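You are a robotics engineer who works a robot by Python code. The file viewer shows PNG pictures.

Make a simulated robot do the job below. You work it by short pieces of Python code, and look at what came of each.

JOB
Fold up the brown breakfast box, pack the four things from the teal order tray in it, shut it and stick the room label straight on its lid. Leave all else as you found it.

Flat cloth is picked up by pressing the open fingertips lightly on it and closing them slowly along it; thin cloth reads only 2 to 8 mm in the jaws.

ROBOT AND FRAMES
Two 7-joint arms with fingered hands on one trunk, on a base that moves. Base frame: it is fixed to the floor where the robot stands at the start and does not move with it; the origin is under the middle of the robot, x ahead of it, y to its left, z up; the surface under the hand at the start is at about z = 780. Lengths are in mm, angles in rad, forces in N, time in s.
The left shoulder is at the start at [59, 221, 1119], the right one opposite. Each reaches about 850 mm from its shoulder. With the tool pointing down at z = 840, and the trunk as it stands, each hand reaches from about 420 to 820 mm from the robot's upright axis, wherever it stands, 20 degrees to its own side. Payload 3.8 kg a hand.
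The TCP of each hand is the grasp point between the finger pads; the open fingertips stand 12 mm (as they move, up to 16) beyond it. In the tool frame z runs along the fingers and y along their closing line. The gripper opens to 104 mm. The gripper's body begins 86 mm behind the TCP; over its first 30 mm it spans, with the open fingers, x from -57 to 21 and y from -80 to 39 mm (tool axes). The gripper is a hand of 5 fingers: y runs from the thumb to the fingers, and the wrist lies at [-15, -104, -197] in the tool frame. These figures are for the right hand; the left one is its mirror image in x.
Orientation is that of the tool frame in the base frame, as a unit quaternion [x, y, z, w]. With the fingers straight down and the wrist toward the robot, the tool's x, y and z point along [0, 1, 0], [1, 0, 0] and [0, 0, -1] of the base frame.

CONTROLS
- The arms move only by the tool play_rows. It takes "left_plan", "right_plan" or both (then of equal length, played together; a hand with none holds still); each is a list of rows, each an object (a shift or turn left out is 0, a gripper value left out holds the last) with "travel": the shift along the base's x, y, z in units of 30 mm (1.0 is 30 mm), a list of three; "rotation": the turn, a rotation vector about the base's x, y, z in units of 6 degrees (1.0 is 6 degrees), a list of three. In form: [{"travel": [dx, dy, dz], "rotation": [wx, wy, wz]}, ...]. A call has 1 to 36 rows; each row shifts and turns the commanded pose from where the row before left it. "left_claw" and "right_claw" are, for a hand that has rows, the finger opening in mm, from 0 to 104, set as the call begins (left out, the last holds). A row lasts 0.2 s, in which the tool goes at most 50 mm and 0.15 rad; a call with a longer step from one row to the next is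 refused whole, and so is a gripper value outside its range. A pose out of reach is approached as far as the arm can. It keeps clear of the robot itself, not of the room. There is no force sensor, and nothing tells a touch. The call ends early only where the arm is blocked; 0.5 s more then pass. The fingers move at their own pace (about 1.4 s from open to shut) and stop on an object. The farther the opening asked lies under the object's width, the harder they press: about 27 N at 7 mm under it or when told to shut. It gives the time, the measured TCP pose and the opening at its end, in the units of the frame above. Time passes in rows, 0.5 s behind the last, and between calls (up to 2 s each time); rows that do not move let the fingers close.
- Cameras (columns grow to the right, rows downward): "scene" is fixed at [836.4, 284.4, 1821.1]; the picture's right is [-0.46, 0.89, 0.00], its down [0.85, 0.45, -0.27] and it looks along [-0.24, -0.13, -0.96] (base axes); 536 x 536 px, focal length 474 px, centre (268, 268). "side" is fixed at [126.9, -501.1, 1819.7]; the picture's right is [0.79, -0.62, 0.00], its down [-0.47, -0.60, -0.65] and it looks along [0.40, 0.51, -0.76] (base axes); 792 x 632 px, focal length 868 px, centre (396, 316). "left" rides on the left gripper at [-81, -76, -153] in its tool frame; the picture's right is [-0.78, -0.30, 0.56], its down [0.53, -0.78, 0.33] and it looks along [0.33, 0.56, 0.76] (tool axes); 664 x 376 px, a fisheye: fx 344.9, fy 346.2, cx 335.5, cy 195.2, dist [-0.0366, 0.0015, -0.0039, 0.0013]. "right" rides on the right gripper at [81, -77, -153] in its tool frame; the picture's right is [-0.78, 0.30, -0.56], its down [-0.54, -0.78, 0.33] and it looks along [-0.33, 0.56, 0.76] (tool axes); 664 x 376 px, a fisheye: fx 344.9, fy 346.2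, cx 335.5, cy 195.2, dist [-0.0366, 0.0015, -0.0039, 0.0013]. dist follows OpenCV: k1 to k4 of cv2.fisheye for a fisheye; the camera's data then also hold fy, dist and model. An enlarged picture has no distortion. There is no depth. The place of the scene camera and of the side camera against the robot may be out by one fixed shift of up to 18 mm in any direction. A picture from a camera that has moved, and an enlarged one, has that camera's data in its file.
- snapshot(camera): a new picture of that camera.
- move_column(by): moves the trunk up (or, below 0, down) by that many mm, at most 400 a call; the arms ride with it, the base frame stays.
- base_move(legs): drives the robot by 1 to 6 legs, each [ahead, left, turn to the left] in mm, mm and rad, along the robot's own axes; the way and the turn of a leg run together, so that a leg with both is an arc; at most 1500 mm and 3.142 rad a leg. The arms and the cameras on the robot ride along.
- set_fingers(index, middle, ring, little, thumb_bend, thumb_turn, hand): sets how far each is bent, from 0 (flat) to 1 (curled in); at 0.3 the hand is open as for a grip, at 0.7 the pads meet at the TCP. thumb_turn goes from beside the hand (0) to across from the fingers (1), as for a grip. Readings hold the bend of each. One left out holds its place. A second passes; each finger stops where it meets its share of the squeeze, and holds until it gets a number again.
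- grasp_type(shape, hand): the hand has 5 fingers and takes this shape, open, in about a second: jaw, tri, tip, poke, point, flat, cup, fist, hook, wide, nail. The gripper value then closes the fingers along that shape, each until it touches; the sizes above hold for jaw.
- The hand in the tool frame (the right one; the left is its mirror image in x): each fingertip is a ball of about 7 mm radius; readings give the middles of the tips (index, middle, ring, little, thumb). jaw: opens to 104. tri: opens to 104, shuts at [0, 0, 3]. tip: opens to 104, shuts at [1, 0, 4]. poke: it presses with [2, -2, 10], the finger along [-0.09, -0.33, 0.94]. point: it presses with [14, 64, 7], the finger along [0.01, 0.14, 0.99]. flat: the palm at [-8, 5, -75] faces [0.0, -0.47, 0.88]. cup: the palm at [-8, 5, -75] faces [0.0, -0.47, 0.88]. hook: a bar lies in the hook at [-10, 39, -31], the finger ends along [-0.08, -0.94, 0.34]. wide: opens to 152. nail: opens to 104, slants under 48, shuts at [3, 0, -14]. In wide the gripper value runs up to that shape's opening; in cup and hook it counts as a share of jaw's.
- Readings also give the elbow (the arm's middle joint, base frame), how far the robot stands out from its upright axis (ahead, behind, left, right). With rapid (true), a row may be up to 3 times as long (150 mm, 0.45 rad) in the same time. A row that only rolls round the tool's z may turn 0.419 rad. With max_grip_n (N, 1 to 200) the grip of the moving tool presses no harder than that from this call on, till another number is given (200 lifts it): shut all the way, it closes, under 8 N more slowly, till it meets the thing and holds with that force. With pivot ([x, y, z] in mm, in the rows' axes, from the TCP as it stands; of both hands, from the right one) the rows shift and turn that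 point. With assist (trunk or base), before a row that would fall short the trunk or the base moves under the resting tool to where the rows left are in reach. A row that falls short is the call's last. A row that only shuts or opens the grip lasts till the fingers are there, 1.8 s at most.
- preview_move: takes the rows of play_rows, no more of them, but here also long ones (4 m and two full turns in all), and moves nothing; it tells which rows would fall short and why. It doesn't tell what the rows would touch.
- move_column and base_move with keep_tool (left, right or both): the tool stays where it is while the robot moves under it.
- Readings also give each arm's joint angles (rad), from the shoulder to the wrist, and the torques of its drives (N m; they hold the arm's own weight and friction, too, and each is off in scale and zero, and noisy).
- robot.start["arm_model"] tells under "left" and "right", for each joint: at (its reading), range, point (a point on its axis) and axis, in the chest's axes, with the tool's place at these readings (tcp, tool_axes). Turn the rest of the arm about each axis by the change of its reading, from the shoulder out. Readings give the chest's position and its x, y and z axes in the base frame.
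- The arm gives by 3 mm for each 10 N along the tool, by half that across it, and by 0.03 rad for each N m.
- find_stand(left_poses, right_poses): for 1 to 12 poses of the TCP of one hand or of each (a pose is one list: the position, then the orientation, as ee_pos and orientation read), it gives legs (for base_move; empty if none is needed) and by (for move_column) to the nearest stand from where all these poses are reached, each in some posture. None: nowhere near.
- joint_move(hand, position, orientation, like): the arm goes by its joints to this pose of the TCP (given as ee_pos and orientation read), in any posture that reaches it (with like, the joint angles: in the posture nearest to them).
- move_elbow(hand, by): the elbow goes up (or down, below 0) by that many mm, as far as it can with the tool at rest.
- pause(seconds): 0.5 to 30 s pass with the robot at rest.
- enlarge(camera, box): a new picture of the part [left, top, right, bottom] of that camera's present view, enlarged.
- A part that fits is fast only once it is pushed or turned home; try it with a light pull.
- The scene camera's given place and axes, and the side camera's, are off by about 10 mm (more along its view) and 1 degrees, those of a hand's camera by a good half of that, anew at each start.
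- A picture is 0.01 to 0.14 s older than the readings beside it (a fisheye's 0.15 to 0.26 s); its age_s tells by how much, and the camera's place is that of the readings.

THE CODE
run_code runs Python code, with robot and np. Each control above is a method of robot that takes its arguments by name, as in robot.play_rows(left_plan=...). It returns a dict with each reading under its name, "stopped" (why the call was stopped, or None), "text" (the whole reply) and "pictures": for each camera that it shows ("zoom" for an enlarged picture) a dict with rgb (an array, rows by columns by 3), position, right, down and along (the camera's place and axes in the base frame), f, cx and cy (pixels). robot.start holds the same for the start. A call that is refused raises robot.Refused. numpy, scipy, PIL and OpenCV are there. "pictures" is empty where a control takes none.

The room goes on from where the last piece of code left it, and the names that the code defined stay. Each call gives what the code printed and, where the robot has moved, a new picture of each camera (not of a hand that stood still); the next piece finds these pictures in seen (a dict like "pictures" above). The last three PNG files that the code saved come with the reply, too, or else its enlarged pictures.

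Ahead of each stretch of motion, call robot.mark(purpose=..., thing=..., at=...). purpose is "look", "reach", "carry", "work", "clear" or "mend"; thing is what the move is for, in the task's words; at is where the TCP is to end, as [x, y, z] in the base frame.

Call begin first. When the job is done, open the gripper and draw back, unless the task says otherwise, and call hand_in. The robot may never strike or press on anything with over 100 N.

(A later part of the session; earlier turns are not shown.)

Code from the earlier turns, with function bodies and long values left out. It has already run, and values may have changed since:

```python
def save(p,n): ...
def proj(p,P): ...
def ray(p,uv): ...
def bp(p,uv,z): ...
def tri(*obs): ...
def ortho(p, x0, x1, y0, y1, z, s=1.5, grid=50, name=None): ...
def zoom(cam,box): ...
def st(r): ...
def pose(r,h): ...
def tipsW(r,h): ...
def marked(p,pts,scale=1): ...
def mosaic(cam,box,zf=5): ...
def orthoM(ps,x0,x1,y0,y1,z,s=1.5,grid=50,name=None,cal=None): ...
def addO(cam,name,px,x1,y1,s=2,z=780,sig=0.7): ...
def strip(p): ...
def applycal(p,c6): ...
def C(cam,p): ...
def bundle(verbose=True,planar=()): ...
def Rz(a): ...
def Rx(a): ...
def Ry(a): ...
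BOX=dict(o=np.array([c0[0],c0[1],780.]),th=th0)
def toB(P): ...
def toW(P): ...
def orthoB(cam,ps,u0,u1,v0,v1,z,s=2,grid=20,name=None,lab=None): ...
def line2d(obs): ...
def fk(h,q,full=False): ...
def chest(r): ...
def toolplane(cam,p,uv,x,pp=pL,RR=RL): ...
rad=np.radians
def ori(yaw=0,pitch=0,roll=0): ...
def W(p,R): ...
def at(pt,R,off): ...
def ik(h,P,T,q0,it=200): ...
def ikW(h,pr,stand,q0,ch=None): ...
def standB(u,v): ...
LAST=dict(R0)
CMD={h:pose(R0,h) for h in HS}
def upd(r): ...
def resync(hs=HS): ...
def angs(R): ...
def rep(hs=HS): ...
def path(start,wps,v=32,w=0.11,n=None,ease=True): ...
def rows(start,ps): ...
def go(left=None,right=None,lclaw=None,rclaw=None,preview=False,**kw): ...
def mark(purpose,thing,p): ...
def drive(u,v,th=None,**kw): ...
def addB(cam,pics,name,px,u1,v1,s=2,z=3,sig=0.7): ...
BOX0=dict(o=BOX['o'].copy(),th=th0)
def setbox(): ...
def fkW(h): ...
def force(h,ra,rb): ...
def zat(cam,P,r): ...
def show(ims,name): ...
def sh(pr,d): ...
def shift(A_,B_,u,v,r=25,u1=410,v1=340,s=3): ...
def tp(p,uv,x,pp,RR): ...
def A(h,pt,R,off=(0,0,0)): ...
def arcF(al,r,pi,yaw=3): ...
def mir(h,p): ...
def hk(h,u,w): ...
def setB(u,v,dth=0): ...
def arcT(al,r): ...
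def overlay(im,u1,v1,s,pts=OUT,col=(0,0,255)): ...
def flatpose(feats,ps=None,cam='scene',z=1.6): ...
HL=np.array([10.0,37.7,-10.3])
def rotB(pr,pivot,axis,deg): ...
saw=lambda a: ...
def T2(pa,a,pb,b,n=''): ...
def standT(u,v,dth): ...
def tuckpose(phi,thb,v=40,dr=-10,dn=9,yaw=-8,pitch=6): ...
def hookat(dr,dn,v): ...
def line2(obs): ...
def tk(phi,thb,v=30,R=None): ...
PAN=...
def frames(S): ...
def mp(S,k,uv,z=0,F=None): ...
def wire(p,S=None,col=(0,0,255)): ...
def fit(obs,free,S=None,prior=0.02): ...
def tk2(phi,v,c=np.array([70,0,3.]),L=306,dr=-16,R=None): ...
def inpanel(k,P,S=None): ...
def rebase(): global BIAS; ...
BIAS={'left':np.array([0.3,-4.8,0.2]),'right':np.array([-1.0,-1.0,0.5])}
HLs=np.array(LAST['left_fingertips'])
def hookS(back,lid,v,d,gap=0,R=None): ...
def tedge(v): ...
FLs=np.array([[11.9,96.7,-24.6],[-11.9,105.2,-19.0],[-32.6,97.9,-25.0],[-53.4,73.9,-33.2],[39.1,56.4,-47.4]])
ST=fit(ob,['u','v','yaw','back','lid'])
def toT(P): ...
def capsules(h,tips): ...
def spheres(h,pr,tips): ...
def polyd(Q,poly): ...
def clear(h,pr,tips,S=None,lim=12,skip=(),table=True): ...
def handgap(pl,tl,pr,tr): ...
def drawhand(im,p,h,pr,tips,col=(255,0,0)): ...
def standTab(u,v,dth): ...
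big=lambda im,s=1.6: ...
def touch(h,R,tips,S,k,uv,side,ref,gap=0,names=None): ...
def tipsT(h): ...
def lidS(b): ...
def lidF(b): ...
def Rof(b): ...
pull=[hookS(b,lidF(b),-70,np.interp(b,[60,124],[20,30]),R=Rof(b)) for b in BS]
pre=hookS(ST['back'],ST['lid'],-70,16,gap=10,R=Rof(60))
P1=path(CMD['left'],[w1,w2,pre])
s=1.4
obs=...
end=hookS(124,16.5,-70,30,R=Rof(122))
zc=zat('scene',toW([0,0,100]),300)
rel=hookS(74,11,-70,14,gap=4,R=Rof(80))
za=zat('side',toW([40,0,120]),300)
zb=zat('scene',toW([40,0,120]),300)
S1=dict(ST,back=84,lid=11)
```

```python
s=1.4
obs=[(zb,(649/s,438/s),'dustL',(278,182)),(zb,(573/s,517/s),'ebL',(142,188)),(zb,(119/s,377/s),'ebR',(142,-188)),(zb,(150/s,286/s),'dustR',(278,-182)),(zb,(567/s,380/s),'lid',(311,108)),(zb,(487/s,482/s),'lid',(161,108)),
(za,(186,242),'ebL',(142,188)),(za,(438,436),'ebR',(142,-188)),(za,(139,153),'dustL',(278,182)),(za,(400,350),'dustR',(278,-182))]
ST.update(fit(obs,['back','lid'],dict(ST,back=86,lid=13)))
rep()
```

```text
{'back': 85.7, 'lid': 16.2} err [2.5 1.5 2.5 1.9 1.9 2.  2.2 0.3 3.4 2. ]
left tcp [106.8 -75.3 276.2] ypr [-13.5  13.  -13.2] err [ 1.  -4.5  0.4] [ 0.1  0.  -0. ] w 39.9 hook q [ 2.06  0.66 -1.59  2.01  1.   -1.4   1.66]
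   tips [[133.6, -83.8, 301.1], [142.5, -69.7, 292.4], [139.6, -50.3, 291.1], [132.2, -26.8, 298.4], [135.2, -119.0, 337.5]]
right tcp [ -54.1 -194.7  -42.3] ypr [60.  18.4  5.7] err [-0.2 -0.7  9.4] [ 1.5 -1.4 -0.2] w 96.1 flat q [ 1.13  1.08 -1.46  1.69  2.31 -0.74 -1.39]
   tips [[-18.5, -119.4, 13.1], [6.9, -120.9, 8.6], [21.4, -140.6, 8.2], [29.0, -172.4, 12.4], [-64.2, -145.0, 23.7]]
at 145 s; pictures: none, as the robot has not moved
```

```python
import copy
BOXC=copy.deepcopy(BOX)
def setTab(u0,v0,dth=0):
    BOX['o']=np.array([u0,v0,0])@Rz(BOX0['th']).T+BOX0['o']; BOX['th']=BOX0['th']+rad(dth)
print('now',toT(BOX['o']).round(1),np.degrees(BOX['th']-BOX0['th']))
setTab(-174.5,-8); BOXT=copy.deepcopy(BOX)
FR=np.array([-11.9,105.2,-19.])
def holdR(u,v,w,yaw=88,pitch=8,roll=6.5): return A('right',[u,v,w],ori(yaw,pitch,roll),FR)
qr=LAST['right_joint angles']; ql=LAST['left_joint angles']
for yaw,pitch in ((88,16),(88,5),(80,5),(80,-3)):
    Hd=holdR(8,25,8.5,yaw,pitch)
    print(yaw,pitch,[ (f,clear('right',Hd,FLs,dict(ST,front=f),lim=14,skip=('bot',),table=False)) for f in (80,110,126)])
    for st in ((-455,0,0),(-455,-50,0),(-455,-60,8)):
        q,ep,er,el=ikW('right',Hd,standT(*st),qr); print('   ',st,q.round(2),ep,er,el)
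BOX.update(copy.deepcopy(BOXC))
```

```text
now [-208.1   -5.2    0. ] 5.475899396479054
88 16 [(80, {}), (110, {}), (126, {'front:t3': 3, 'front:palm': 4, 'front:t2': 4, 'front:t1': 5, 'efR:palm': 5, 'efR:t1': 10, 'front:i1': 11})]
    (-455, 0, 0) [ 0.98  0.85 -1.22  1.64  1.98 -0.89 -1.15] 0.0 0.0 [-233. -423.  200.]
    (-455, -50, 0) [ 1.03  0.75 -1.28  1.63  1.9  -0.83 -1.04] 0.0 0.0 [-213. -449.  193.]
    (-455, -60, 8) [ 0.99  0.93 -1.28  1.75  1.93 -0.72 -1.01] 0.0 0.0 [-187. -466.  211.]
88 5 [(80, {'dustR:wrist': -5}), (110, {'dustR:wrist': -5, 'front:t2': 11, 'front:t3': 12, 'front:t1': 13}), (126, {'front:t1': -5, 'dustR:wrist': -5, 'front:t2': -3, 'front:t3': -2, 'front:palm': 1, 'front:i1': 6, 'efR:t1': 9})]
    (-455, 0, 0) [ 1.2   0.85 -1.38  1.71  1.83 -0.95 -0.91] 0.0 0.0 [-209. -422.  233.]
    (-455, -50, 0) [ 1.23  0.73 -1.42  1.68  1.77 -0.9  -0.79] 0.0 0.0 [-186. -444.  227.]
    (-455, -60, 8) [ 1.21  0.92 -1.43  1.81  1.76 -0.82 -0.73] 0.0 0.0 [-162. -459.  242.]
80 5 [(80, {}), (110, {'front:t1': 0, 'front:t2': 2, 'front:t3': 5, 'front:palm': 10, 'efR:t1': 12}), (126, {'front:t1': -15, 'front:palm': -11, 'front:t2': -11, 'front:t3': -8, 'front:i1': -5, 'efR:t1': 0, 'front:i2': 13, 'efR:palm': 13})]
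    (-455, 0, 0) [ 1.22  0.93 -1.45  1.84  1.74 -0.8  -0.7 ] 0.0 0.0 [-221. -437.  243.]
    (-455, -50, 0) [ 1.26  0.8  -1.5   1.81  1.65 -0.76 -0.55] 0.0 0.0 [-195. -460.  237.]
    (-455, -60, 8) [ 1.25  0.98 -1.51  1.93  1.61 -0.68 -0.47] 0.0 0.0 [-169. -472.  252.]
80 -3 [(80, {'dustR:wrist': 9}), (110, {'front:t1': -2, 'front:t2': 1, 'front:t3': 3, 'dustR:wrist': 9, 'front:palm': 12}), (126, {'front:t1': -9, 'front:t3': -8, 'front:t2': -8, 'front:i1': -1, 'front:palm': 0, 'dustR:wrist': 9, 'front:i2': 11})]
    (-455, 0, 0) [ 1.33  0.88 -1.5   1.85  1.65 -0.93 -0.54] 0.0 0.0 [-203. -427.  257.]
    (-455, -50, 0) [ 1.36  0.74 -1.53  1.81  1.58 -0.9  -0.42] 0.0 0.0 [-176. -447.  253.]
    (-455, -60, 8) [ 1.34  0.93 -1.54  1.93  1.54 -0.85 -0.33] 0.0 0.0 [-153. -458.  263.]
at 145 s; pictures: none, as the robot has not moved
```

```python
def asif(pr,stand):
    x,y,t=LAST['robot x, y, heading']; Q=Rz(t-stand[2]); return Q@(pr[0]-[stand[0],stand[1],0])+[x,y,0],Q@pr[1]
def prevAt(stand,**pl):
    r=robot.preview_move(**{h+'_plan':rows(CMD[h],[asif(p,stand) for p in ps]) for h,ps in pl.items()}); print(r['text'].split('\n')[0][:500])
def contacts(h,pr,tips,S,k,lim=4):
    P,R_,N=spheres(h,pr,tips); R,t=frames(S)[k]; Q=(P-t)@R; d=np.hypot(polyd(Q[:,:2],PAN[k][3]),Q[:,2])-R_-0.8; out={}
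    for n in set(N[d<lim]):
        i=np.where(N==n)[0]; j=i[d[i].argmin()]; out[str(n)]=(round(float(d[j]),1),int(Q[j,0]),int(Q[j,1]))
    return dict(sorted(out.items(),key=lambda x:x[1]))
cp=capsules('left',HLs); PIP={n[0]:b for a,b,r,n in cp if n in('i1','m1','r1','l1')}; print(PIP)
def ball(h,R,ref,rr,S,k,uv,side,gap=0):
    Rp,t=frames(S)[k]; return A(h,Rp@np.array([uv[0],uv[1],side*(rr+0.8+gap)])+t,R,ref)
BOX.update(copy.deepcopy(BOXT))
PH=[0,15,30,45,60,75,90,102,114,126]
def Rf(f): return ori(np.interp(f,[0,60,126],[-42,-38,-30]),np.interp(f,[0,45,90,126],[68,60,42,22]),np.interp(f,[0,60,126],[10,6,-4]))
FW=[ball('left',Rf(f),PIP['r'],9.5,dict(ST,front=f),'front',(-77.5-66,35),-1) for f in PH]
st=standT(-455,-50,0); q=ql
for f,p in zip(PH,FW):
    q,ep,er,el=ikW('left',p,st,q); wr=toB(p[0]+p[1]@[15,-104,-197])
    print(f,contacts('left',p,HLs,dict(ST,front=f),'front'),clear('left',p,HLs,dict(ST,front=f),lim=8,skip=('front',)),'wrist',wr.round(0),q.round(2),ep,er,el)
prevAt(st,left=[sh(FW[0],[-20,0,200]),sh(FW[0],[-40,0,-5])]+FW)
BOX.update(copy.deepcopy(BOXC))
```

```text
{'i': array([-10.29,  59.99, -43.05]), 'm': array([ 10.11,  64.13, -41.6 ]), 'r': array([ 29.18,  56.48, -44.13]), 'l': array([ 47.39,  43.37, -52.6 ])}
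0 {'m1': (-2.7, -152, 16), 'm2': (-1.7, -152, 16), 'r1': (0.0, -143, 34), 'r2': (1.0, -143, 34)} {} wrist [-293.  176. -102.] [ 0.71  0.89 -1.96  1.7  -2.01 -1.3   2.43] 0.0 0.0 [-300.  380.  156.]
15 {'m1': (-0.5, -152, 16), 'r1': (-0.0, -143, 34), 'm2': (0.5, -152, 16), 'r2': (1.0, -143, 34)} {} wrist [-300.  174.  -76.] [ 0.58  0.98 -1.79  1.83 -2.04 -1.17  2.4 ] 0.0 0.0 [-327.  397.  165.]
30 {'r1': (-0.0, -143, 35), 'r2': (1.0, -143, 35), 'm1': (1.6, -152, 16), 'm2': (2.6, -152, 16), 'l1': (3.5, -139, 58)} {} wrist [-303.  171.  -49.] [ 0.52  1.04 -1.7   1.94 -2.   -1.08  2.36] 0.0 0.0 [-340.  409.  176.]
45 {'r1': (-0.0, -143, 35), 'r2': (1.0, -143, 35), 'l1': (2.6, -139, 58), 'm1': (3.3, -151, 15), 'l2': (3.6, -139, 58)} {} wrist [-301.  169.  -24.] [ 0.47  1.1  -1.62  2.04 -1.94 -1.    2.32] 0.0 0.0 [-349.  417.  187.]
60 {'r1': (0.0, -143, 35), 'r2': (1.0, -143, 35), 'l1': (1.8, -140, 58), 'l2': (2.8, -140, 58)} {} wrist [-298.  166.   11.] [ 0.4   1.17 -1.51  2.17 -1.79 -0.87  2.21] 0.0 0.0 [-361.  428.  202.]
75 {'r2': (-1.0, -118, 29), 'r1': (0.0, -143, 34), 'r3': (0.2, -118, 29), 'l2': (0.9, -121, 54), 'l1': (2.0, -141, 58), 'l3': (2.1, -121, 54), 'm2': (2.2, -120, 9), 'm3': (3.4, -120, 9)} {} wrist [-291.  160.   44.] [ 0.32  1.2  -1.37  2.28 -1.57 -0.76  2.07] 0.0 0.0 [-370.  433.  210.]
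90 {'r2': (-5.0, -118, 30), 'r3': (-3.8, -118, 30), 'm2': (-2.2, -119, 10), 'l2': (-1.7, -122, 55), 'm3': (-1.0, -119, 10), 'l3': (-0.5, -122, 55), 'r1': (0.0, -143, 34), 'l1': (2.4, -141, 58)} {} wrist [-279.  153.   72.] [ 0.26  1.22 -1.24  2.36 -1.28 -0.69  1.88] 0.0 0.0 [-374.  435.  214.]
102 {'r2': (-7.5, -119, 31), 'r3': (-6.3, -119, 31), 'm2': (-5.2, -119, 11), 'm3': (-4.0, -119, 11), 'l2': (-3.1, -123, 56), 'l3': (-1.9, -123, 56), 'r1': (0.0, -143, 35), 'l1': (3.0, -142, 58)} {} wrist [-266.  147.   99.] [ 0.25  1.22 -1.14  2.43 -0.93 -0.65  1.64] 0.0 0.0 [-373.  436.  216.]
114 {'r2': (-8.8, -119, 32), 'm2': (-8.2, -119, 12), 'r3': (-7.6, -119, 32), 'm3': (-7.0, -119, 12), 'l2': (-4.2, -124, 56), 'l3': (-3.0, -124, 56), 'r1': (0.0, -143, 35), 'l1': (3.6, -142, 58), 'm1': (3.8, -144, 14)} {} wrist [-249.  141.  123.] [ 0.3   1.21 -1.1   2.47 -0.57 -0.68  1.42] 0.0 0.0 [-366.  435.  216.]
126 {'m2': (-8.9, -123, 13), 'r2': (-8.7, -124, 33), 'r3': (-8.0, -106, 38), 'm3': (-7.9, -108, 17), 'l2': (-5.2, -125, 57), 'l3': (-4.0, -125, 57), 'r1': (-0.0, -143, 34), 'm1': (3.1, -143, 14), 'i2': (3.8, -114, 0)} {} wrist [-230.  136.  142.] [ 0.38  1.19 -1.08  2.48 -0.25 -0.74  1.23] 0.0 0.0 [-354.  433.  213.]
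left hand would fall short: row 1, 2, 3, 4, 5, 6, 7, 8, 9, 10, 11, 12 (row 1: joint 4 at its end (1 is at the shoulder); short by 208.0 mm and 0.908 rad; another posture of the arm reaches the last pose; with assist the robot looks for a place from which the rows are in reach)
at 145 s; pictures: scene, side
```

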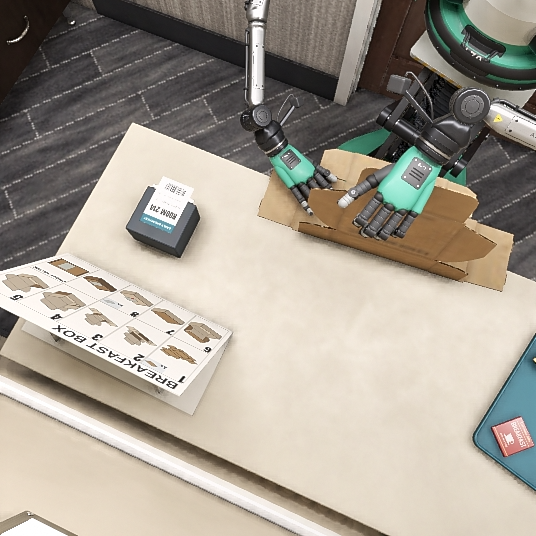

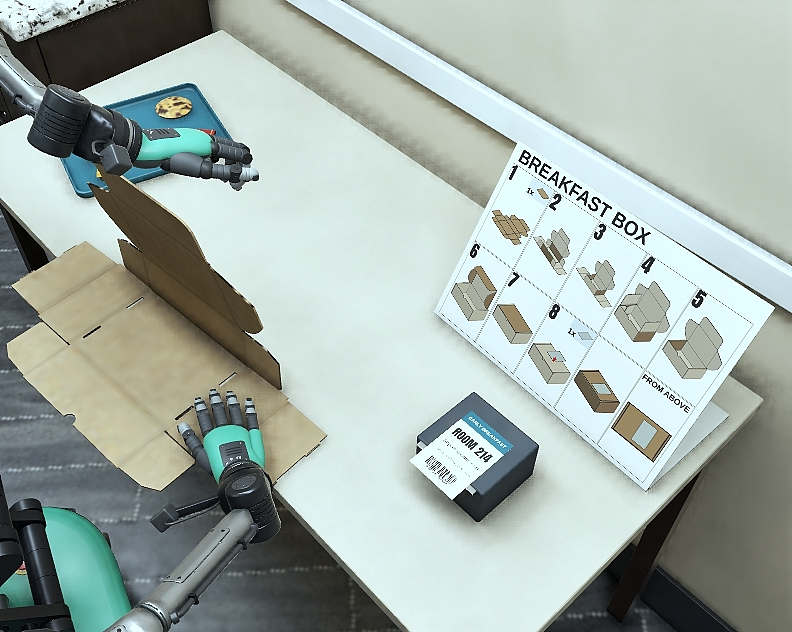

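```python
from scipy.optimize import minimize
BOX.update(copy.deepcopy(BOXT))
def sdist(h,pr,tips,S,k):
    P,R_,N=spheres(h,pr,tips); R,t=frames(S)[k]; Q=(P-t)@R; return np.hypot(polyd(Q[:,:2],PAN[k][3]),Q[:,2])-R_-0.8,N,Q
for f,yaw,pit in ((0,-55,62),(45,-55,52),(90,-52,28),(126,-48,5)):
    for roll in (-20,-10,0,10,20):
        R=ori(yaw,pit,roll); S=dict(ST,front=f)
        p=touch('left',R,HLs,S,'front',(-77.5-64,30),-1,(PIP['r']+PIP['l'])/2,names=('r1','l1','r2','l2','r3','l3'))
        wr=toB(p[0]+p[1]@[15,-104,-197])
        print(f,roll,contacts('left',p,HLs,S,'front',5),clear('left',p,HLs,S,lim=8,skip=('front',)),wr.round(0),int(np.linalg.norm(wr-[-403,221,339])))
BOX.update(copy.deepcopy(BOXC))
```

```text
0 -20 {'m1': (-10.2, -158, 12), 'm2': (-7.8, -153, 6), 'r1': (-0.0, -143, 20), 'r2': (1.0, -143, 20), 'i2': (1.7, -170, -7), 'i1': (2.9, -171, -2)} {} [-295.  176.  -71.] 425
0 -10 {'m1': (-8.8, -155, 4), 'm2': (-7.8, -155, 4), 'r1': (0.0, -144, 19), 'r2': (1.0, -144, 19), 'i1': (4.3, -174, -4), 'i2': (5.0, -173, -6)} {} [-287.  182.  -76.] 432
0 0 {'m1': (-5.6, -157, 3), 'm2': (-4.6, -157, 3), 'r1': (0.0, -145, 19), 'r2': (1.0, -145, 19)} {} [-278.  188.  -80.] 438
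0 10 {'m1': (-2.2, -158, 2), 'm2': (-1.2, -158, 2), 'r1': (0.0, -145, 18), 'r2': (1.0, -145, 18), 'l1': (4.3, -137, 41)} {} [-268.  195.  -81.] 441
0 20 {'r1': (0.0, -145, 18), 'l1': (0.9, -137, 41), 'r2': (1.0, -145, 18), 'm1': (1.3, -158, 2), 'l2': (1.9, -137, 41), 'm2': (2.3, -158, 2)} {} [-258.  202.  -80.] 444
45 -20 {'m1': (-0.7, -161, 4), 'r1': (-0.0, -146, 19), 'm2': (0.3, -161, 4), 'r2': (1.0, -146, 19), 'l1': (4.9, -136, 40)} {} [-280.  190.   17.] 346
45 -10 {'r1': (0.0, -146, 19), 'r2': (1.0, -146, 19), 'l1': (1.9, -136, 40), 'm1': (2.3, -159, 3), 'l2': (2.9, -136, 40), 'm2': (3.3, -159, 3)} {} [-276.  192.   13.] 351
45 0 {'l1': (0.0, -137, 41), 'r1': (1.0, -145, 18), 'l2': (1.0, -137, 41), 'r2': (2.0, -145, 18)} {} [-271.  195.    8.] 356
45 10 {'l1': (-0.0, -138, 41), 'l2': (1.0, -138, 41), 'r1': (3.6, -144, 18), 'r2': (4.6, -144, 18)} {} [-268.  198.    4.] 362
45 20 {'l1': (-0.0, -139, 41), 'l2': (1.0, -139, 41)} {} [-264.  202.    1.] 366
90 -20 {'l1': (0.0, -139, 41), 'l2': (1.0, -139, 41), 'r1': (4.3, -143, 18)} {} [-218.  196.  128.] 281
90 -10 {'l1': (-0.0, -140, 41), 'l2': (1.0, -140, 41), 'l3': (4.3, -120, 38), 'r1': (4.7, -142, 18)} {} [-227.  189.  127.] 277
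90 0 {'l1': (0.0, -142, 41), 'l2': (0.4, -122, 40), 'l3': (1.6, -122, 40), 'r1': (4.8, -140, 18)} {} [-235.  183.  124.] 275
90 10 {'l2': (0.0, -124, 42), 'l3': (1.2, -124, 42), 'l1': (2.3, -143, 41), 'r2': (4.1, -113, 19)} {} [-245.  176.  119.] 274
90 20 {'l2': (0.0, -126, 44), 'l3': (1.2, -126, 44), 'r2': (2.4, -113, 22), 'r3': (3.6, -113, 22), 'l1': (5.0, -145, 41)} {} [-255.  171.  112.] 275
126 -20 {'l2': (0.0, -123, 42), 'l3': (1.2, -123, 42), 'l1': (1.8, -143, 41), 'r2': (3.8, -113, 18)} {} [-145.  175.  195.] 299
126 -10 {'l2': (-0.0, -125, 44), 'r2': (0.8, -113, 21), 'l3': (1.2, -125, 44), 'r3': (2.0, -113, 21), 'l1': (4.2, -144, 41)} {} [-164.  159.  198.] 284
126 0 {'r2': (0.0, -113, 24), 'r3': (1.2, -113, 24), 'l2': (2.4, -127, 45), 'l3': (3.6, -127, 45), 'm2': (4.1, -105, 6)} {} [-184.  143.  198.] 272
126 10 {'r2': (-0.0, -114, 28), 'r3': (1.2, -114, 28), 'm2': (1.7, -104, 10), 'm3': (2.9, -104, 10)} {} [-204.  127.  194.] 263
126 20 {'m2': (-0.9, -104, 15), 'r2': (0.0, -116, 31), 'm3': (0.3, -104, 15), 'r3': (1.2, -116, 31)} {} [-223.  113.  186.] 259
at 145 s; pictures: none, as the robot has not moved
```

```python
BOX.update(copy.deepcopy(BOXT)); gW=toW([-462,0,0]); BOX.update(copy.deepcopy(BOXC)); gB=toB(gW); print(gB)
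mark('clear','lid of the breakfast box',CMD['left'][0]+[0,0,70])
r=upd(robot.move_column(by=70,keep_tool='right')); print(r['text'][:200])
mark('reach','breakfast box',toW([60,40,350]))
r=drive(gB[0],gB[1],BOX0['th'],keep_tool='right'); print(r['text'][:200])
resync(['left']); rep(); print(LAST['stands out'],LAST['chest position'],LAST['robot x, y, heading'],toT([*LAST['robot x, y, heading'][:2],780]))
```

```text
[-426.73   38.06    0.  ]
time_s: 147.2
left_ee_pos: [494.5, 285.6, 1125.3]
left_orientation: [0.711, 0.684, -0.007, 0.162]
left_gripper_width: 39.9
left_shape: hook
left_bend: [0.6, 0.53, 0.58, 0.68, 0.76, 0.14]
left_fingerti
time_s: 150.2
left_ee_pos: [493.4, 381.3, 1125.7]
left_orientation: [0.607, 0.778, 0.017, 0.161]
left_gripper_width: 39.9
left_shape: hook
left_bend: [0.6, 0.53, 0.58, 0.68, 0.76, 0.14]
left_fingertip
left tcp [121.3  19.1 345.7] ypr [  2.8  13.2 -13.3] err [0. 0. 0.] [0. 0. 0.] w 39.9 hook q [ 1.39  0.51 -1.    1.94  0.63 -1.68  1.32]
   tips [[149.2, 18.5, 370.7], [153.9, 34.5, 362.1], [145.7, 52.3, 360.6], [131.9, 72.8, 367.9], [160.5, -14.8, 407.2]]
right tcp [ -52.8 -194.7  -43.1] ypr [60.1 18.4  5.7] err [ 1.1 -0.7  8.6] [ 1.5 -1.5 -0.1] w 96.1 flat q [ 0.74  1.19 -1.37  1.69  2.52 -0.49 -1.64]
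   tips [[-17.3, -119.4, 12.3], [8.2, -120.1, 7.1], [21.8, -140.7, 6.4], [30.2, -172.2, 11.6], [-63.0, -145.0, 22.9]]
[608.0, 366.0, 412.0, 549.0] [-52.3, 305.1, 1194.8] [-49.8, 304.4, 0.078] [-636.58  -10.86    0.  ]
at 150 s; pictures: scene, left, side
```

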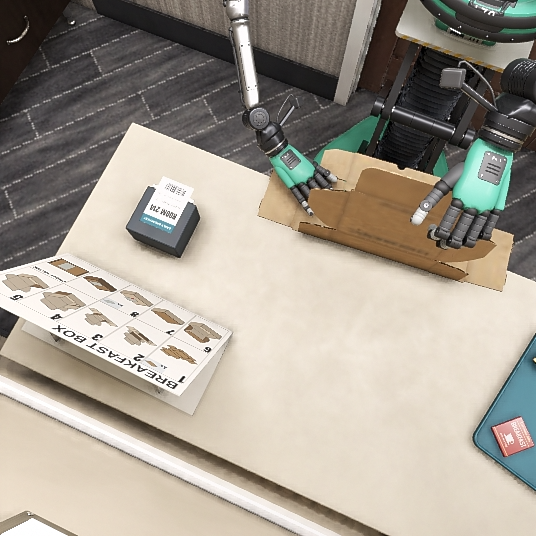

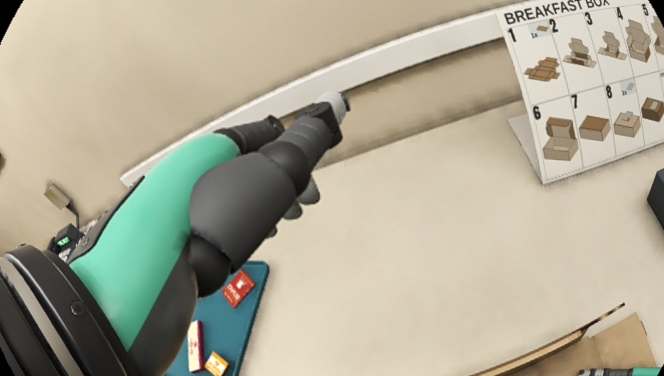

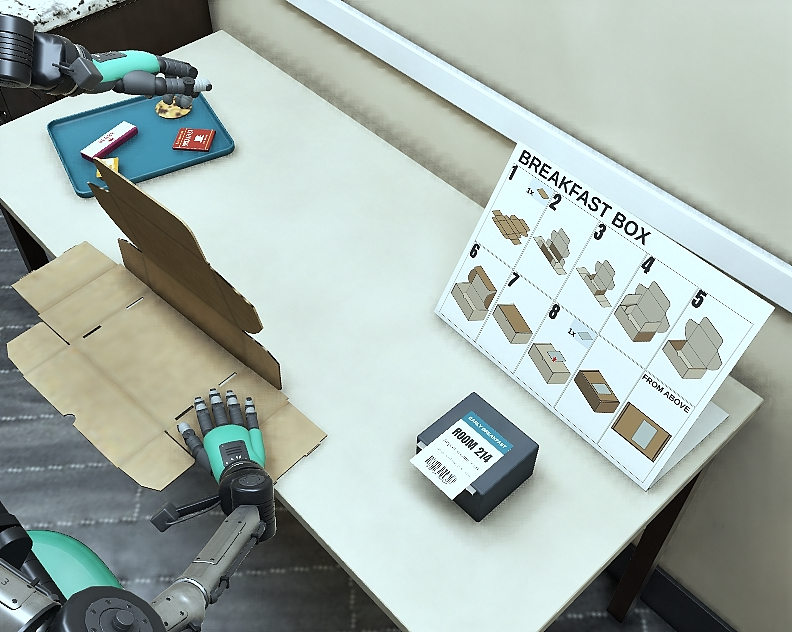

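```python
def chest():
    x,y,t=LAST['robot x, y, heading']; Rb=Rz(t); ax=np.array(LAST['chest axes']).T
    return Rb.T@(np.array(LAST['chest position'])-[x,y,0]),Rb.T@ax
print(chest())
def ikN(h,pr,q0=None): return ikW(h,pr,LAST['robot x, y, heading'],LAST[h+'_joint angles'] if q0 is None else q0,ch=chest())
print(ikN('left',pose(LAST,'left')))
Rp_=ori(-22,4,0)
KM=(PIP['m']+PIP['r'])/2
c0=touch('left',Rp_,HLs,ST,'back',(77.5+50,68),1,KM)
print(contacts('left',c0,HLs,ST,'back',8),clear('left',c0,HLs,lim=20))
pre=sh(c0,[-12,2,0])
w1=A('left',[10,50,338],ori(-5,4,-8),HL); w2=A('left',[-22,62,280],ori(-12,0,-4),HL); w3=A('left',[5,68,130],ori(-20,0,0),HL)
P1=path(CMD['left'],[w1,w2,w3,pre],v=40)
for p in P1: print(toB(p[0]).round(0),clear('left',p,HLs,lim=20))
P2=path(pre,[sh(c0,[30,-8,0])],v=12)
_=go(left=P1+P2,preview=True)
```

```text
(array([  -2.44,    0.89, 1194.8 ]), array([[ 1.  , -0.  ,  0.09],
       [ 0.  ,  1.  ,  0.  ],
       [-0.09,  0.  ,  1.  ]]))
(array([ 1.57,  0.59, -1.19,  1.94,  0.76, -1.57,  1.44]), np.float64(0.0), np.float64(0.0), array([-100.,  368.,  398.]))
{'m1': (-0.0, 126, 57), 'r1': (0.2, 128, 78), 'm2': (1.0, 126, 57), 'r2': (1.2, 128, 78), 'l1': (6.6, 135, 100), 'l2': (7.6, 135, 100)} {'back:r1': 0, 'back:m1': 0, 'back:r2': 1, 'back:m2': 1, 'back:l1': 7, 'bot:m3': 8, 'back:l2': 8, 'back:m3': 9, 'table:m3': 9, 'back:r3': 10, 'back:i1': 12, 'bot:r3': 13, 'back:i2': 13, 'ebL:l1': 13, 'bot:m2': 14, 'back:l3': 14, 'ebL:l2': 14, 'table:r3': 15, 'table:m2': 15, 'bot:i3': 16, 'table:i3': 17, 'bot:r2': 18, 'ebL:l3': 18, 'bot:i2': 19, 'lid:r1': 19, 'lid:l1': 20, 'table:r2': 20}
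[114.  20. 346.] {}
[ 95.  24. 345.] {}
[ 64.  29. 344.] {}
[ 28.  36. 340.] {}
[ -4.  42. 334.] {}
[-30.  47. 325.] {}
[-54.  57. 298.] {}
[-61.  65. 263.] {}
[-57.  69. 229.] {}
[-51.  72. 192.] {}
[-42.  75. 156.] {}
[-34.  76. 120.] {}
[-26.  77.  85.] {}
[-16.  78.  50.] {}
[-8. 78. 25.] {'back:m1': 19, 'back:r1': 20}
[-3. 78.  9.] {'bot:m3': 13, 'back:r1': 14, 'back:m1': 14, 'table:m3': 14, 'back:r2': 15, 'back:m2': 15, 'bot:r3': 18, 'bot:m2': 19, 'table:r3': 20}
[-2. 78.  4.] {'bot:m3': 8, 'table:m3': 9, 'back:r1': 12, 'back:m1': 12, 'bot:r3': 13, 'back:r2': 13, 'back:m2': 13, 'bot:m2': 14, 'table:r3': 15, 'table:m2': 15, 'bot:i3': 16, 'table:i3': 17, 'bot:r2': 18, 'bot:i2': 19, 'back:l1': 19, 'back:l2': 20, 'table:r2': 20}
every row is in reach
left fingertips at the last pose, as now bent (base frame): [[434.0, 400.0, 804.0], [442.0, 417.0, 798.0], [439.0, 436.0, 803.0], [433.0, 457.0, 816.0], [438.0, 358.0, 829.0]]
at 150 s; pictures: scene, side
```

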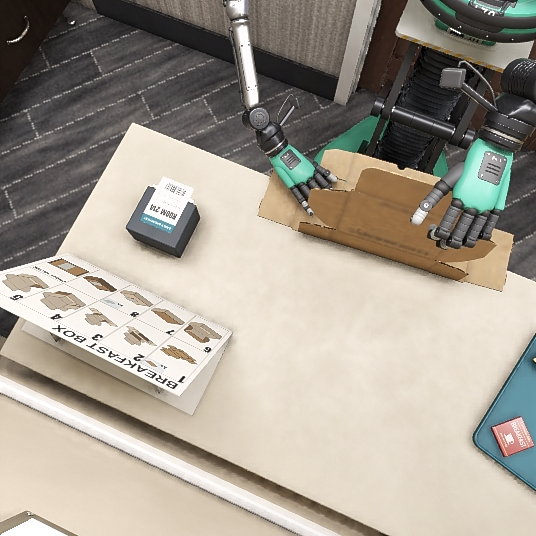

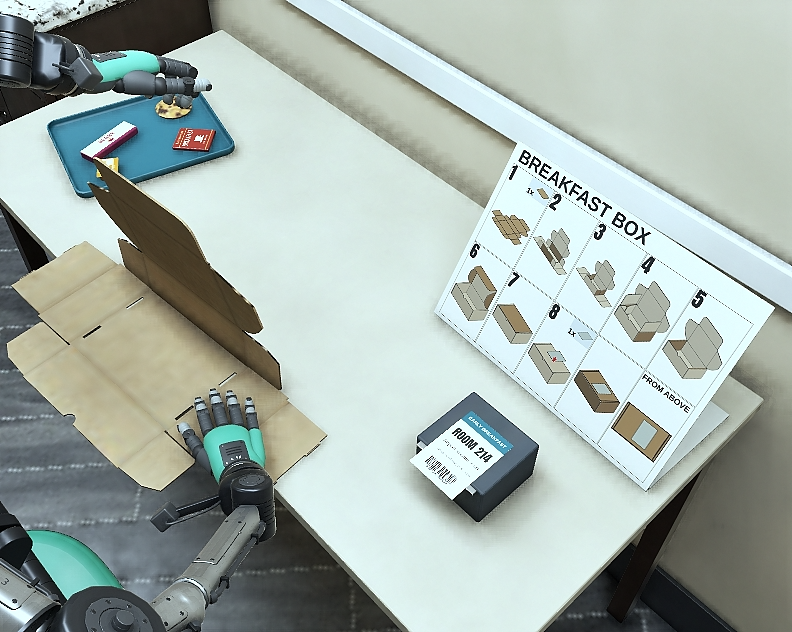

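```python
BIAS['left']=np.zeros(3)
c0=touch('left',Rp_,HLs,ST,'back',(77.5+51,68),1,KM); pre=sh(c0,[-10,2,0])
w1=A('left',[10,50,338],ori(-5,4,-8),HL); w2=A('left',[-22,62,280],ori(-12,0,-4),HL); w3=A('left',[5,68,130],ori(-20,0,0),HL)
P1=path(CMD['left'],[w1,w2,w3,pre],v=40)
up=sh(CMD['right'],[0,0,22]); PR=[CMD['right']]*(len(P1)-5)+path(CMD['right'],[up],n=5)
mark('reach','back wall of the breakfast box',pre[0]); r=go(left=P1,right=PR)
e=sh(c0,[29,-8,0]); mark('work','breakfast box',e[0]); r=go(left=path(CMD['left'],[e],v=10))
rep()
zb=zat('scene',toW([20,0,30]),330); za=zat('side',toW([20,0,30]),300)
S1=dict(ST,u=24,v=-3,yaw=-4); show([za,wire(za,S1)],'a.png'); show([big(zb['rgb'],1.5),big(wire(zb,S1),1.5)],'b.png')
```

```text
left tcp [40.  62.4  6.5] ypr [-22.    3.8   0. ] err [ 0.4 -0.8  1. ] [ 0.   0.2 -0. ] w 39.9 hook q [ 1.04  0.79 -1.55  1.96  0.32 -1.    1.2 ]
   tips [[66.2, 43.6, 25.5], [76.9, 57.9, 19.9], [77.4, 77.1, 23.9], [74.6, 98.6, 37.7], [63.7, 0.0, 51.3]]
right tcp [ -53.2 -195.   -19.9] ypr [60.1 18.4  5.7] err [ 0.6 -0.9  9.8] [ 1.5 -1.5 -0.1] w 96.1 flat q [ 0.77  1.24 -1.37  1.75  2.48 -0.49 -1.57]
   tips [[-17.8, -119.6, 35.5], [7.7, -120.4, 30.3], [20.3, -139.9, 30.5], [29.8, -172.4, 34.8], [-63.5, -145.2, 46.1]]
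at 156 s; pictures: scene, right, left, side, a.png, b.png
```

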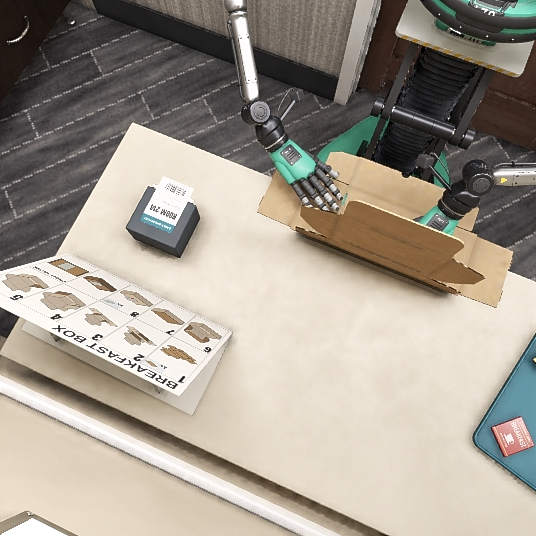

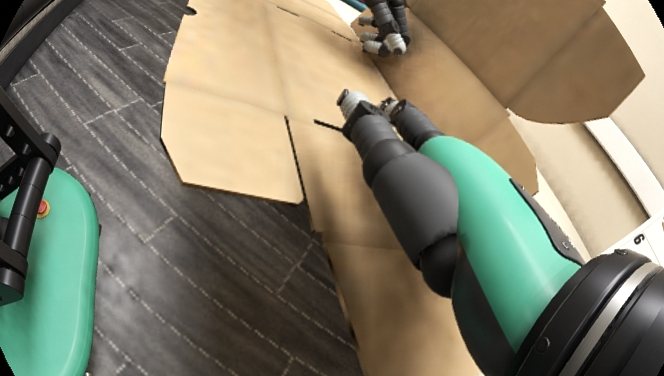

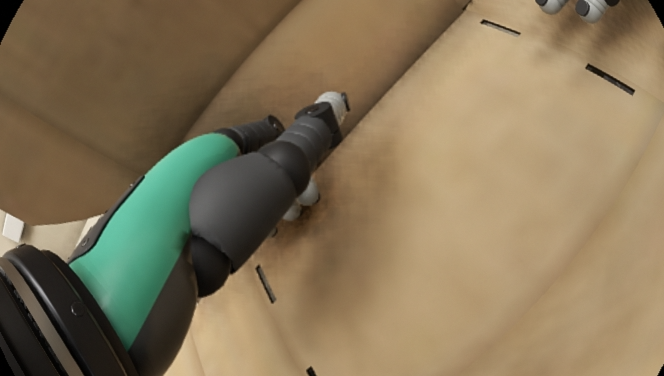

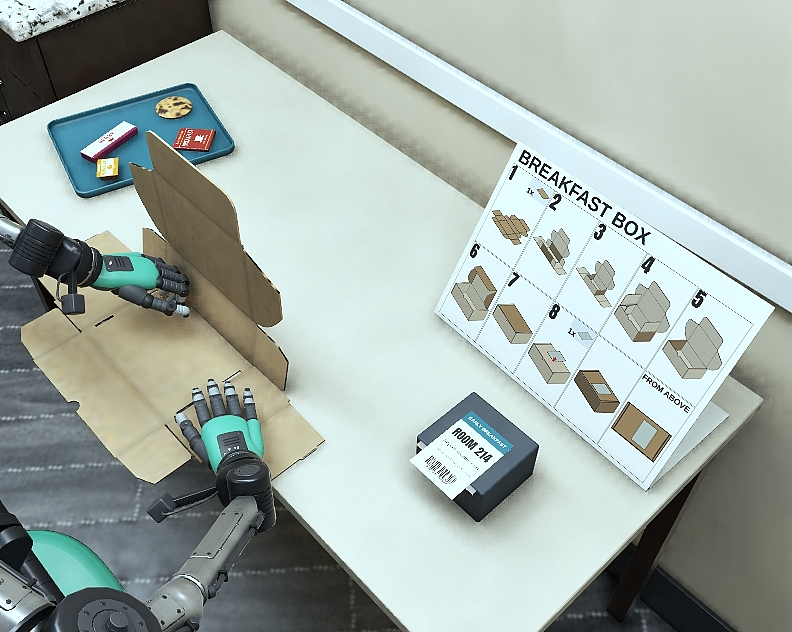

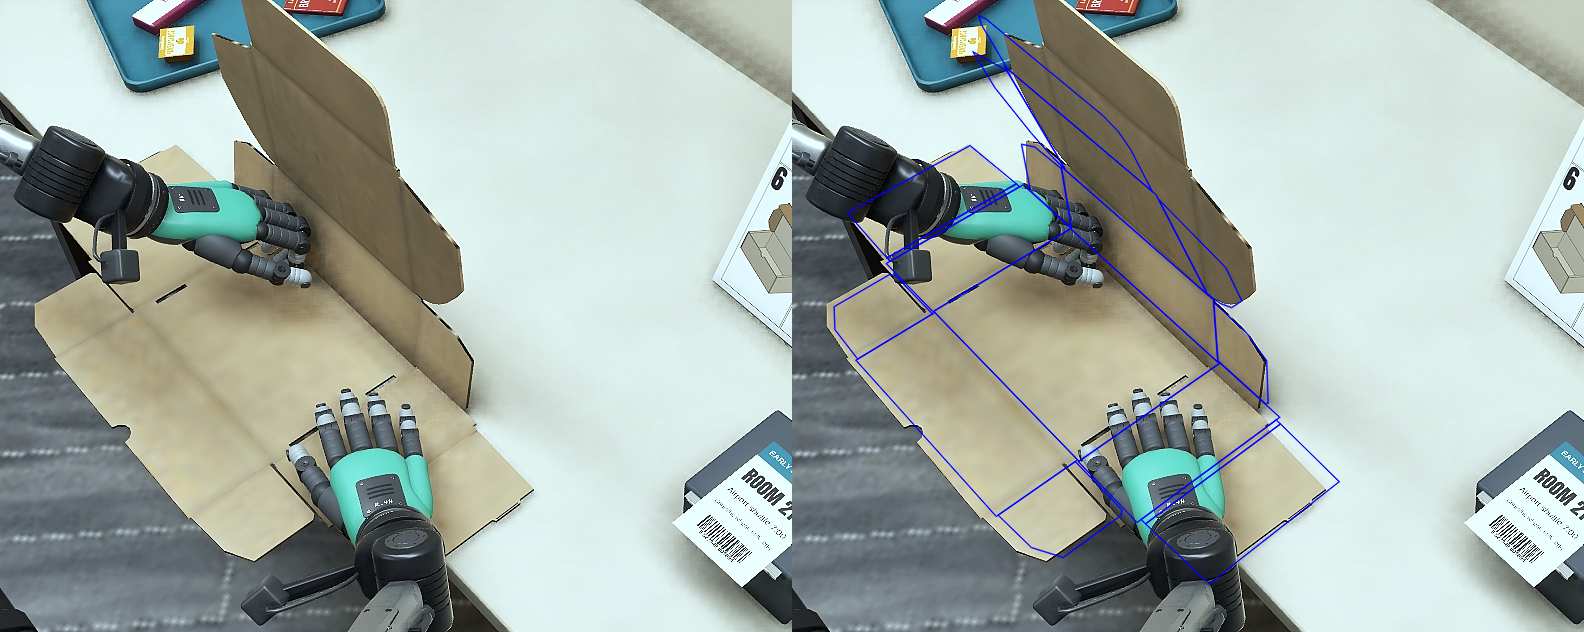

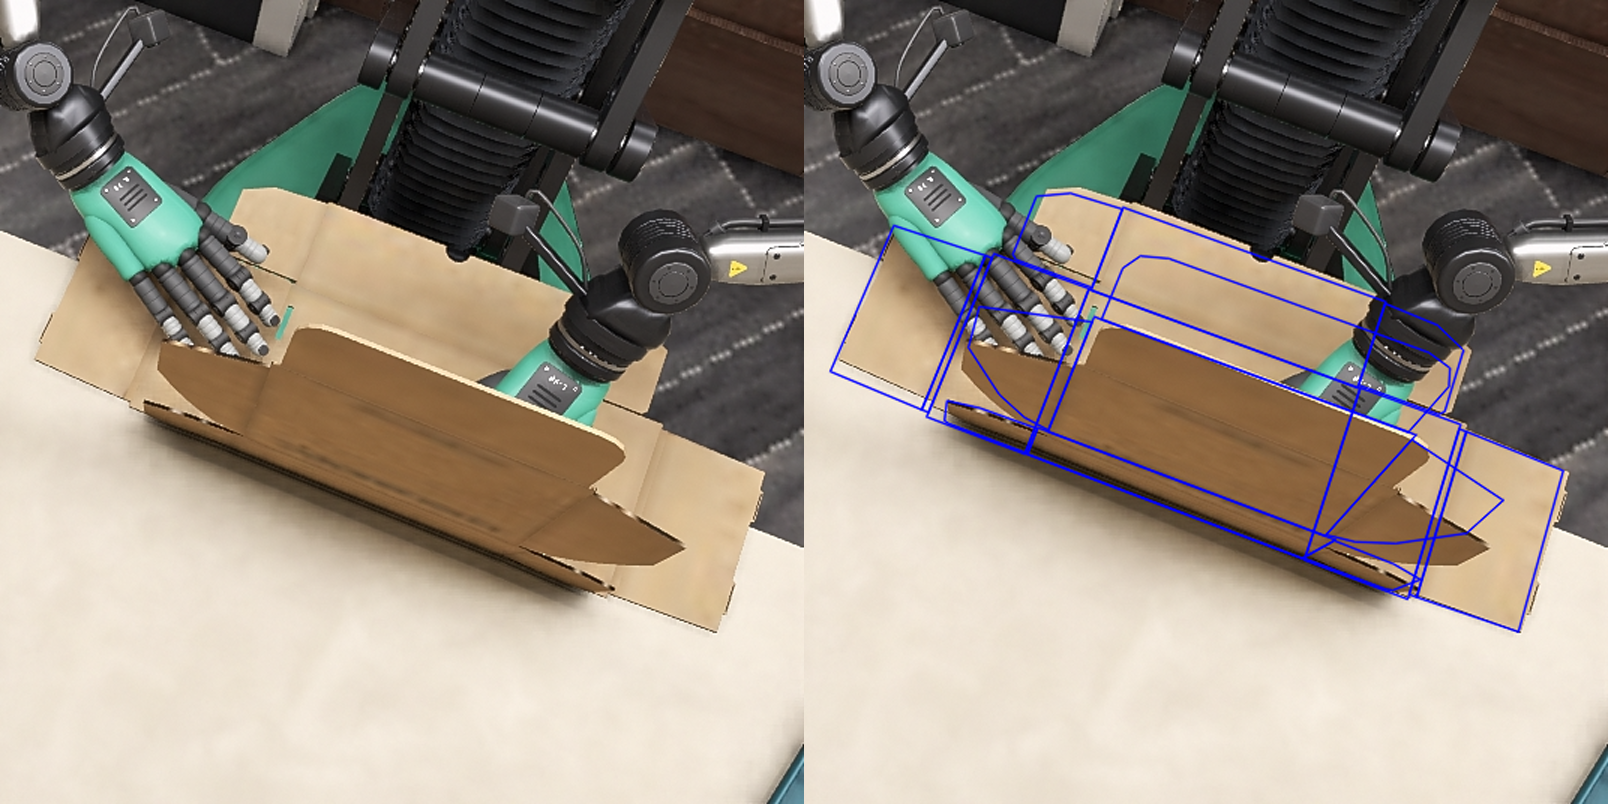

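```python
resync(); BIAS['right']=np.zeros(3)
s=1.5
obs=[(zb,(35/s,359/s),'inR',(71,-290.7)),(zb,(717/s,632/s),'inL',(71,290.7)),(zb,(764/s,472/s),'inL',(-71,290.7)),(zb,(243/s,189/s),'efR',(-142,-188)),(zb,(685/s,548/s),'dustL',(278,182)),(zb,(160/s,341/s),'dustR',(278,-182)),(zb,(144/s,402/s),'ebR',(142,-188)),(zb,(614/s,589/s),'ebL',(142,188)),
(za,(533,489),'inR',(71,-290.7)),(za,(176,146),'inL',(71,290.7)),(za,(35,303),'efL',(-142,188)),(za,(257,561),'efR',(-142,-188)),(za,(212,34),'dustL',(278,182)),(za,(460,247),'dustR',(278,-182)),(za,(235,141),'ebL',(142,188)),(za,(473,360),'ebR',(142,-188))]
S1=fit(obs,['u','v','yaw','back','lid'],dict(ST,u=20,v=-3,yaw=-5,back=78))
print(toT(toW([S1['u'],S1['v'],0])), np.degrees(BOX['th']-BOX0['th'])+S1['yaw'])
print(contacts('left',pose(LAST,'left'),tipsT('left'),S1,'back',8))
```

```text
{'u': 17.7, 'v': 0.8, 'yaw': -5.1, 'back': 76.4, 'lid': 13.5} err [1.3 0.8 0.7 1.  1.2 1.6 0.3 0.2 1.4 1.6 1.3 1.3 0.8 0.9 0.4 0.4]
[-190.54   -2.67    0.  ] 0.3331545192530774
{'m1': (0.9, 128, 54), 'm2': (1.9, 128, 54), 'r1': (3.6, 129, 75), 'r2': (4.6, 129, 75), 'm3': (6.3, 100, 57)}
at 156 s; pictures: none, as the robot has not moved
```

```python
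ST.update(S1); rebase(); ST.update(back=82,lid=14); print(tedge(np.array([-280,0,280])),toB([*LAST['robot x, y, heading'][:2],780]))
def FWset(v0,yaw0):
    out=[]
    for f in PH:
        R=ori(np.interp(f,[0,45,90,126],[yaw0,yaw0,yaw0+5,yaw0+10]),np.interp(f,[0,45,90,126],[62,50,24,-4]),np.interp(f,[0,45,90,126],[14,-4,-16,-22]))
        out.append(touch('left',R,HLs,dict(ST,front=f),'front',(-77.5-np.interp(f,[0,60,126],[60,64,68]),v0),-1,(PIP['r']+PIP['l'])/2,names=('m1','r1','l1','r2','l2','r3','l3')))
    return out
def camB(h,p): return toB(p[0]+p[1]@np.array([86*(-1 if h=='left' else 1),-85,-164.])).round(0)
def wrB(h,p): return toB(p[0]+p[1]@np.array([15*(1 if h=='left' else -1),-104,-197.])).round(0)
for v0,yaw0 in ((40,-55),(75,-60),(75,-72)):
    FW=FWset(v0,yaw0); a1=sh(FW[0],[-42,8,-6]); a0=A('left',[-200,v0+40,40],ori(yaw0+5,40,5),HL); b0=A('left',[-60,80,55],ori(-35,12,0),HL)
    P1=path(CMD['left'],[b0,a0,a1,sh(FW[0],[0,0,-6])]+FW,v=40,w=0.14)
    print(v0,yaw0,camB('left',a1),wrB('left',a1),len(P1))
    r=robot.preview_move(left_plan=rows(CMD['left'],P1[:36])); print(r['text'].split('\n')[0][:400])
```

```text
[-25.59 -23.96 -22.33] [-446.07   -5.49    0.  ]
40 -55 [-360.  123. -111.] [-302.  211.  -88.] 28
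left hand would fall short: row 12, 13, 14 (row 12: the arm would meet the robot's body; short by 7.0 mm and 0.017 rad; another posture of the arm reaches the last pose; with assist the robot looks for a place from which the rows are in reach)
75 -60 [-353.  174. -111.] [-287.  256.  -88.] 28
every row is in reach
75 -72 [-330.  208. -111.] [-249.  275.  -88.] 29
every row is in reach
at 156 s; pictures: scene, side
```

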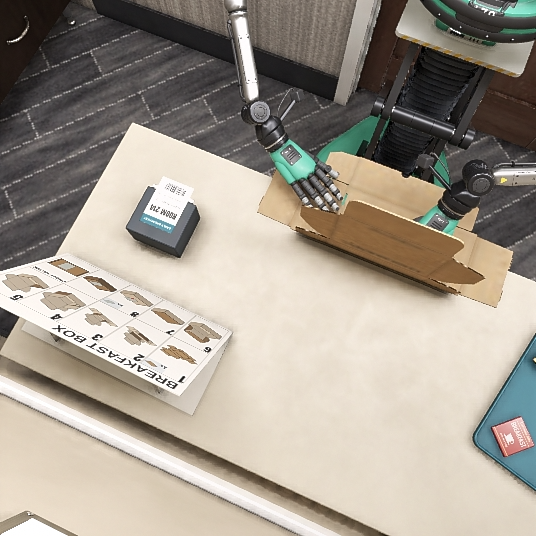

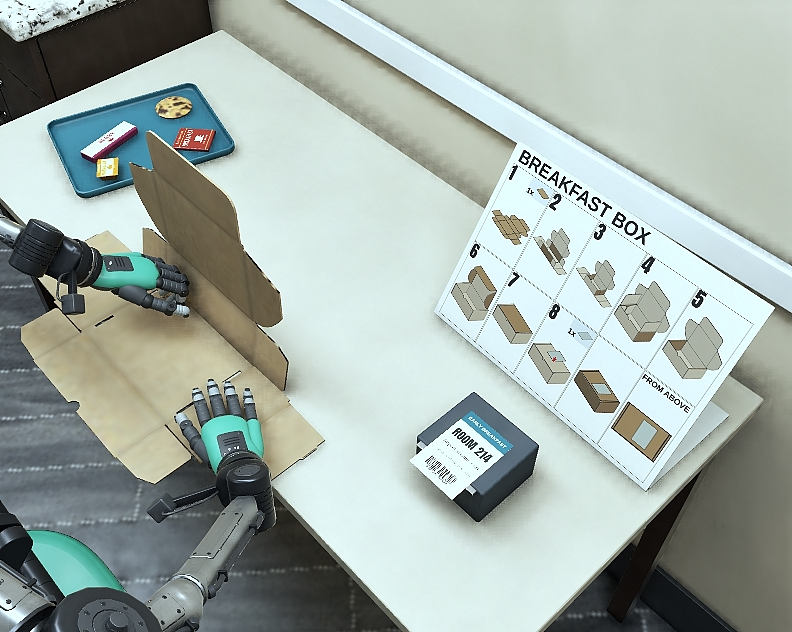

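```python
FW=FWset(62,-60); a1=sh(FW[0],[-38,8,-7]); a0=A('left',[-205,105,35],ori(-55,42,5),HL); b0=A('left',[-70,85,50],ori(-35,12,0),HL)
PL=path(CMD['left'],[b0,a0,a1,sh(FW[0],[0,0,-7])],v=40,w=0.14)
HOV=holdR(14,32,22,88,14); HOLD=holdR(14,32,-3.5,88,14); HOLDa=holdR(14,32,8.5,88,16)
PR=path(CMD['right'],[holdR(8,-30,30,80,15),HOV,HOLD],n=len(PL)-2); PR=[CMD['right']]*2+PR
for p,q in zip(PL,PR): print(clear('left',p,HLs,lim=10),clear('right',q,FLs,lim=8,skip=('bot',),table=False),handgap(p,HLs,q,FLs)[0])
for f,p in zip(PH,FW):
    S=dict(ST,front=f); print(f,contacts('left',p,HLs,S,'front',3),clear('left',p,HLs,S,lim=8,skip=('front',)),clear('right',HOLDa,FLs,S,lim=14,skip=('bot',),table=False),handgap(p,HLs,HOLDa,FLs)[0])
r=robot.preview_move(left_plan=rows(CMD['left'],PL+FW),right_plan=rows(CMD['right'],PR+[HOLD]*len(FW))); print(r['text'][:400])
```

```text
{'back:m1': 3, 'back:m2': 4, 'back:r1': 5, 'back:r2': 6} {} 119
{} {} 121
{} {} 125
{} {} 132
{} {} 143
{} {} 162
{} {} 173
{} {} 188
{} {} 200
{} {} 203
{} {} 189
{} {} 171
{} {} 157
{'front:r1': 10} {} 136
{'front:m1': 7, 'front:r1': 8, 'front:m2': 8, 'front:r2': 9} {} 115
{'front:m1': 7, 'front:r1': 8, 'front:m2': 8, 'front:r2': 9} {} 108
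0 {'m1': (0.0, -156, 36), 'r1': (0.8, -142, 51), 'm2': (1.0, -156, 36), 'r2': (1.8, -142, 51)} {} {} 110
15 {'r1': (-0.0, -143, 51), 'r2': (1.0, -143, 51), 'm1': (1.2, -157, 35), 'l1': (1.5, -133, 72), 'm2': (2.2, -157, 35), 'l2': (2.5, -133, 72)} {} {} 106
30 {'r1': (0.0, -144, 51), 'l1': (-0.0, -134, 72), 'r2': (1.0, -144, 51), 'l2': (1.0, -134, 72)} {} {} 101
45 {'l1': (0.0, -135, 72), 'l2': (1.0, -135, 72), 'r1': (1.5, -145, 51), 'r2': (2.5, -145, 51)} {} {} 95
60 {'l1': (0.0, -137, 73), 'l2': (1.0, -137, 73)} {} {} 90
75 {'l1': (-0.0, -139, 73), 'l2': (1.0, -139, 73)} {} {} 82
90 {'l1': (-0.0, -141, 73), 'l2': (1.0, -141, 73)} {} {'efR:cam': 11} 73
102 {'l1': (0.0, -144, 73), 'l2': (1.0, -144, 73)} {} {} 67
114 {'l1': (0.0, -146, 73), 'l2': (1.0, -146, 73)} {} {} 60
126 {'l1': (-0.0, -148, 73), 'l2': (0.6, -128, 76), 'l3': (1.8, -128, 76)} {} {'front:t3': 8, 'front:t2': 9, 'front:palm': 9, 'front:t1': 10, 'efR:palm': 12} 50
every row is in reach
left fingertips at the last pose, as now bent (base frame): [[289.0, 380.0, 832.0], [301.0, 387.0, 819.0], [311.0, 404.0, 817.0], [321.0, 427.0, 824.0], [279.0, 347.0, 868.0]]
right fingertips at the last pose, as now bent (base frame): [[384.0, 367.0, 782.0], [406.0, 379.0, 776.0], [428.0, 371.0, 776.0], [453.0, 349.0, 782.0], [360.0, 322.0, 797.0]]
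at 156 s; pictures: scene, side
```

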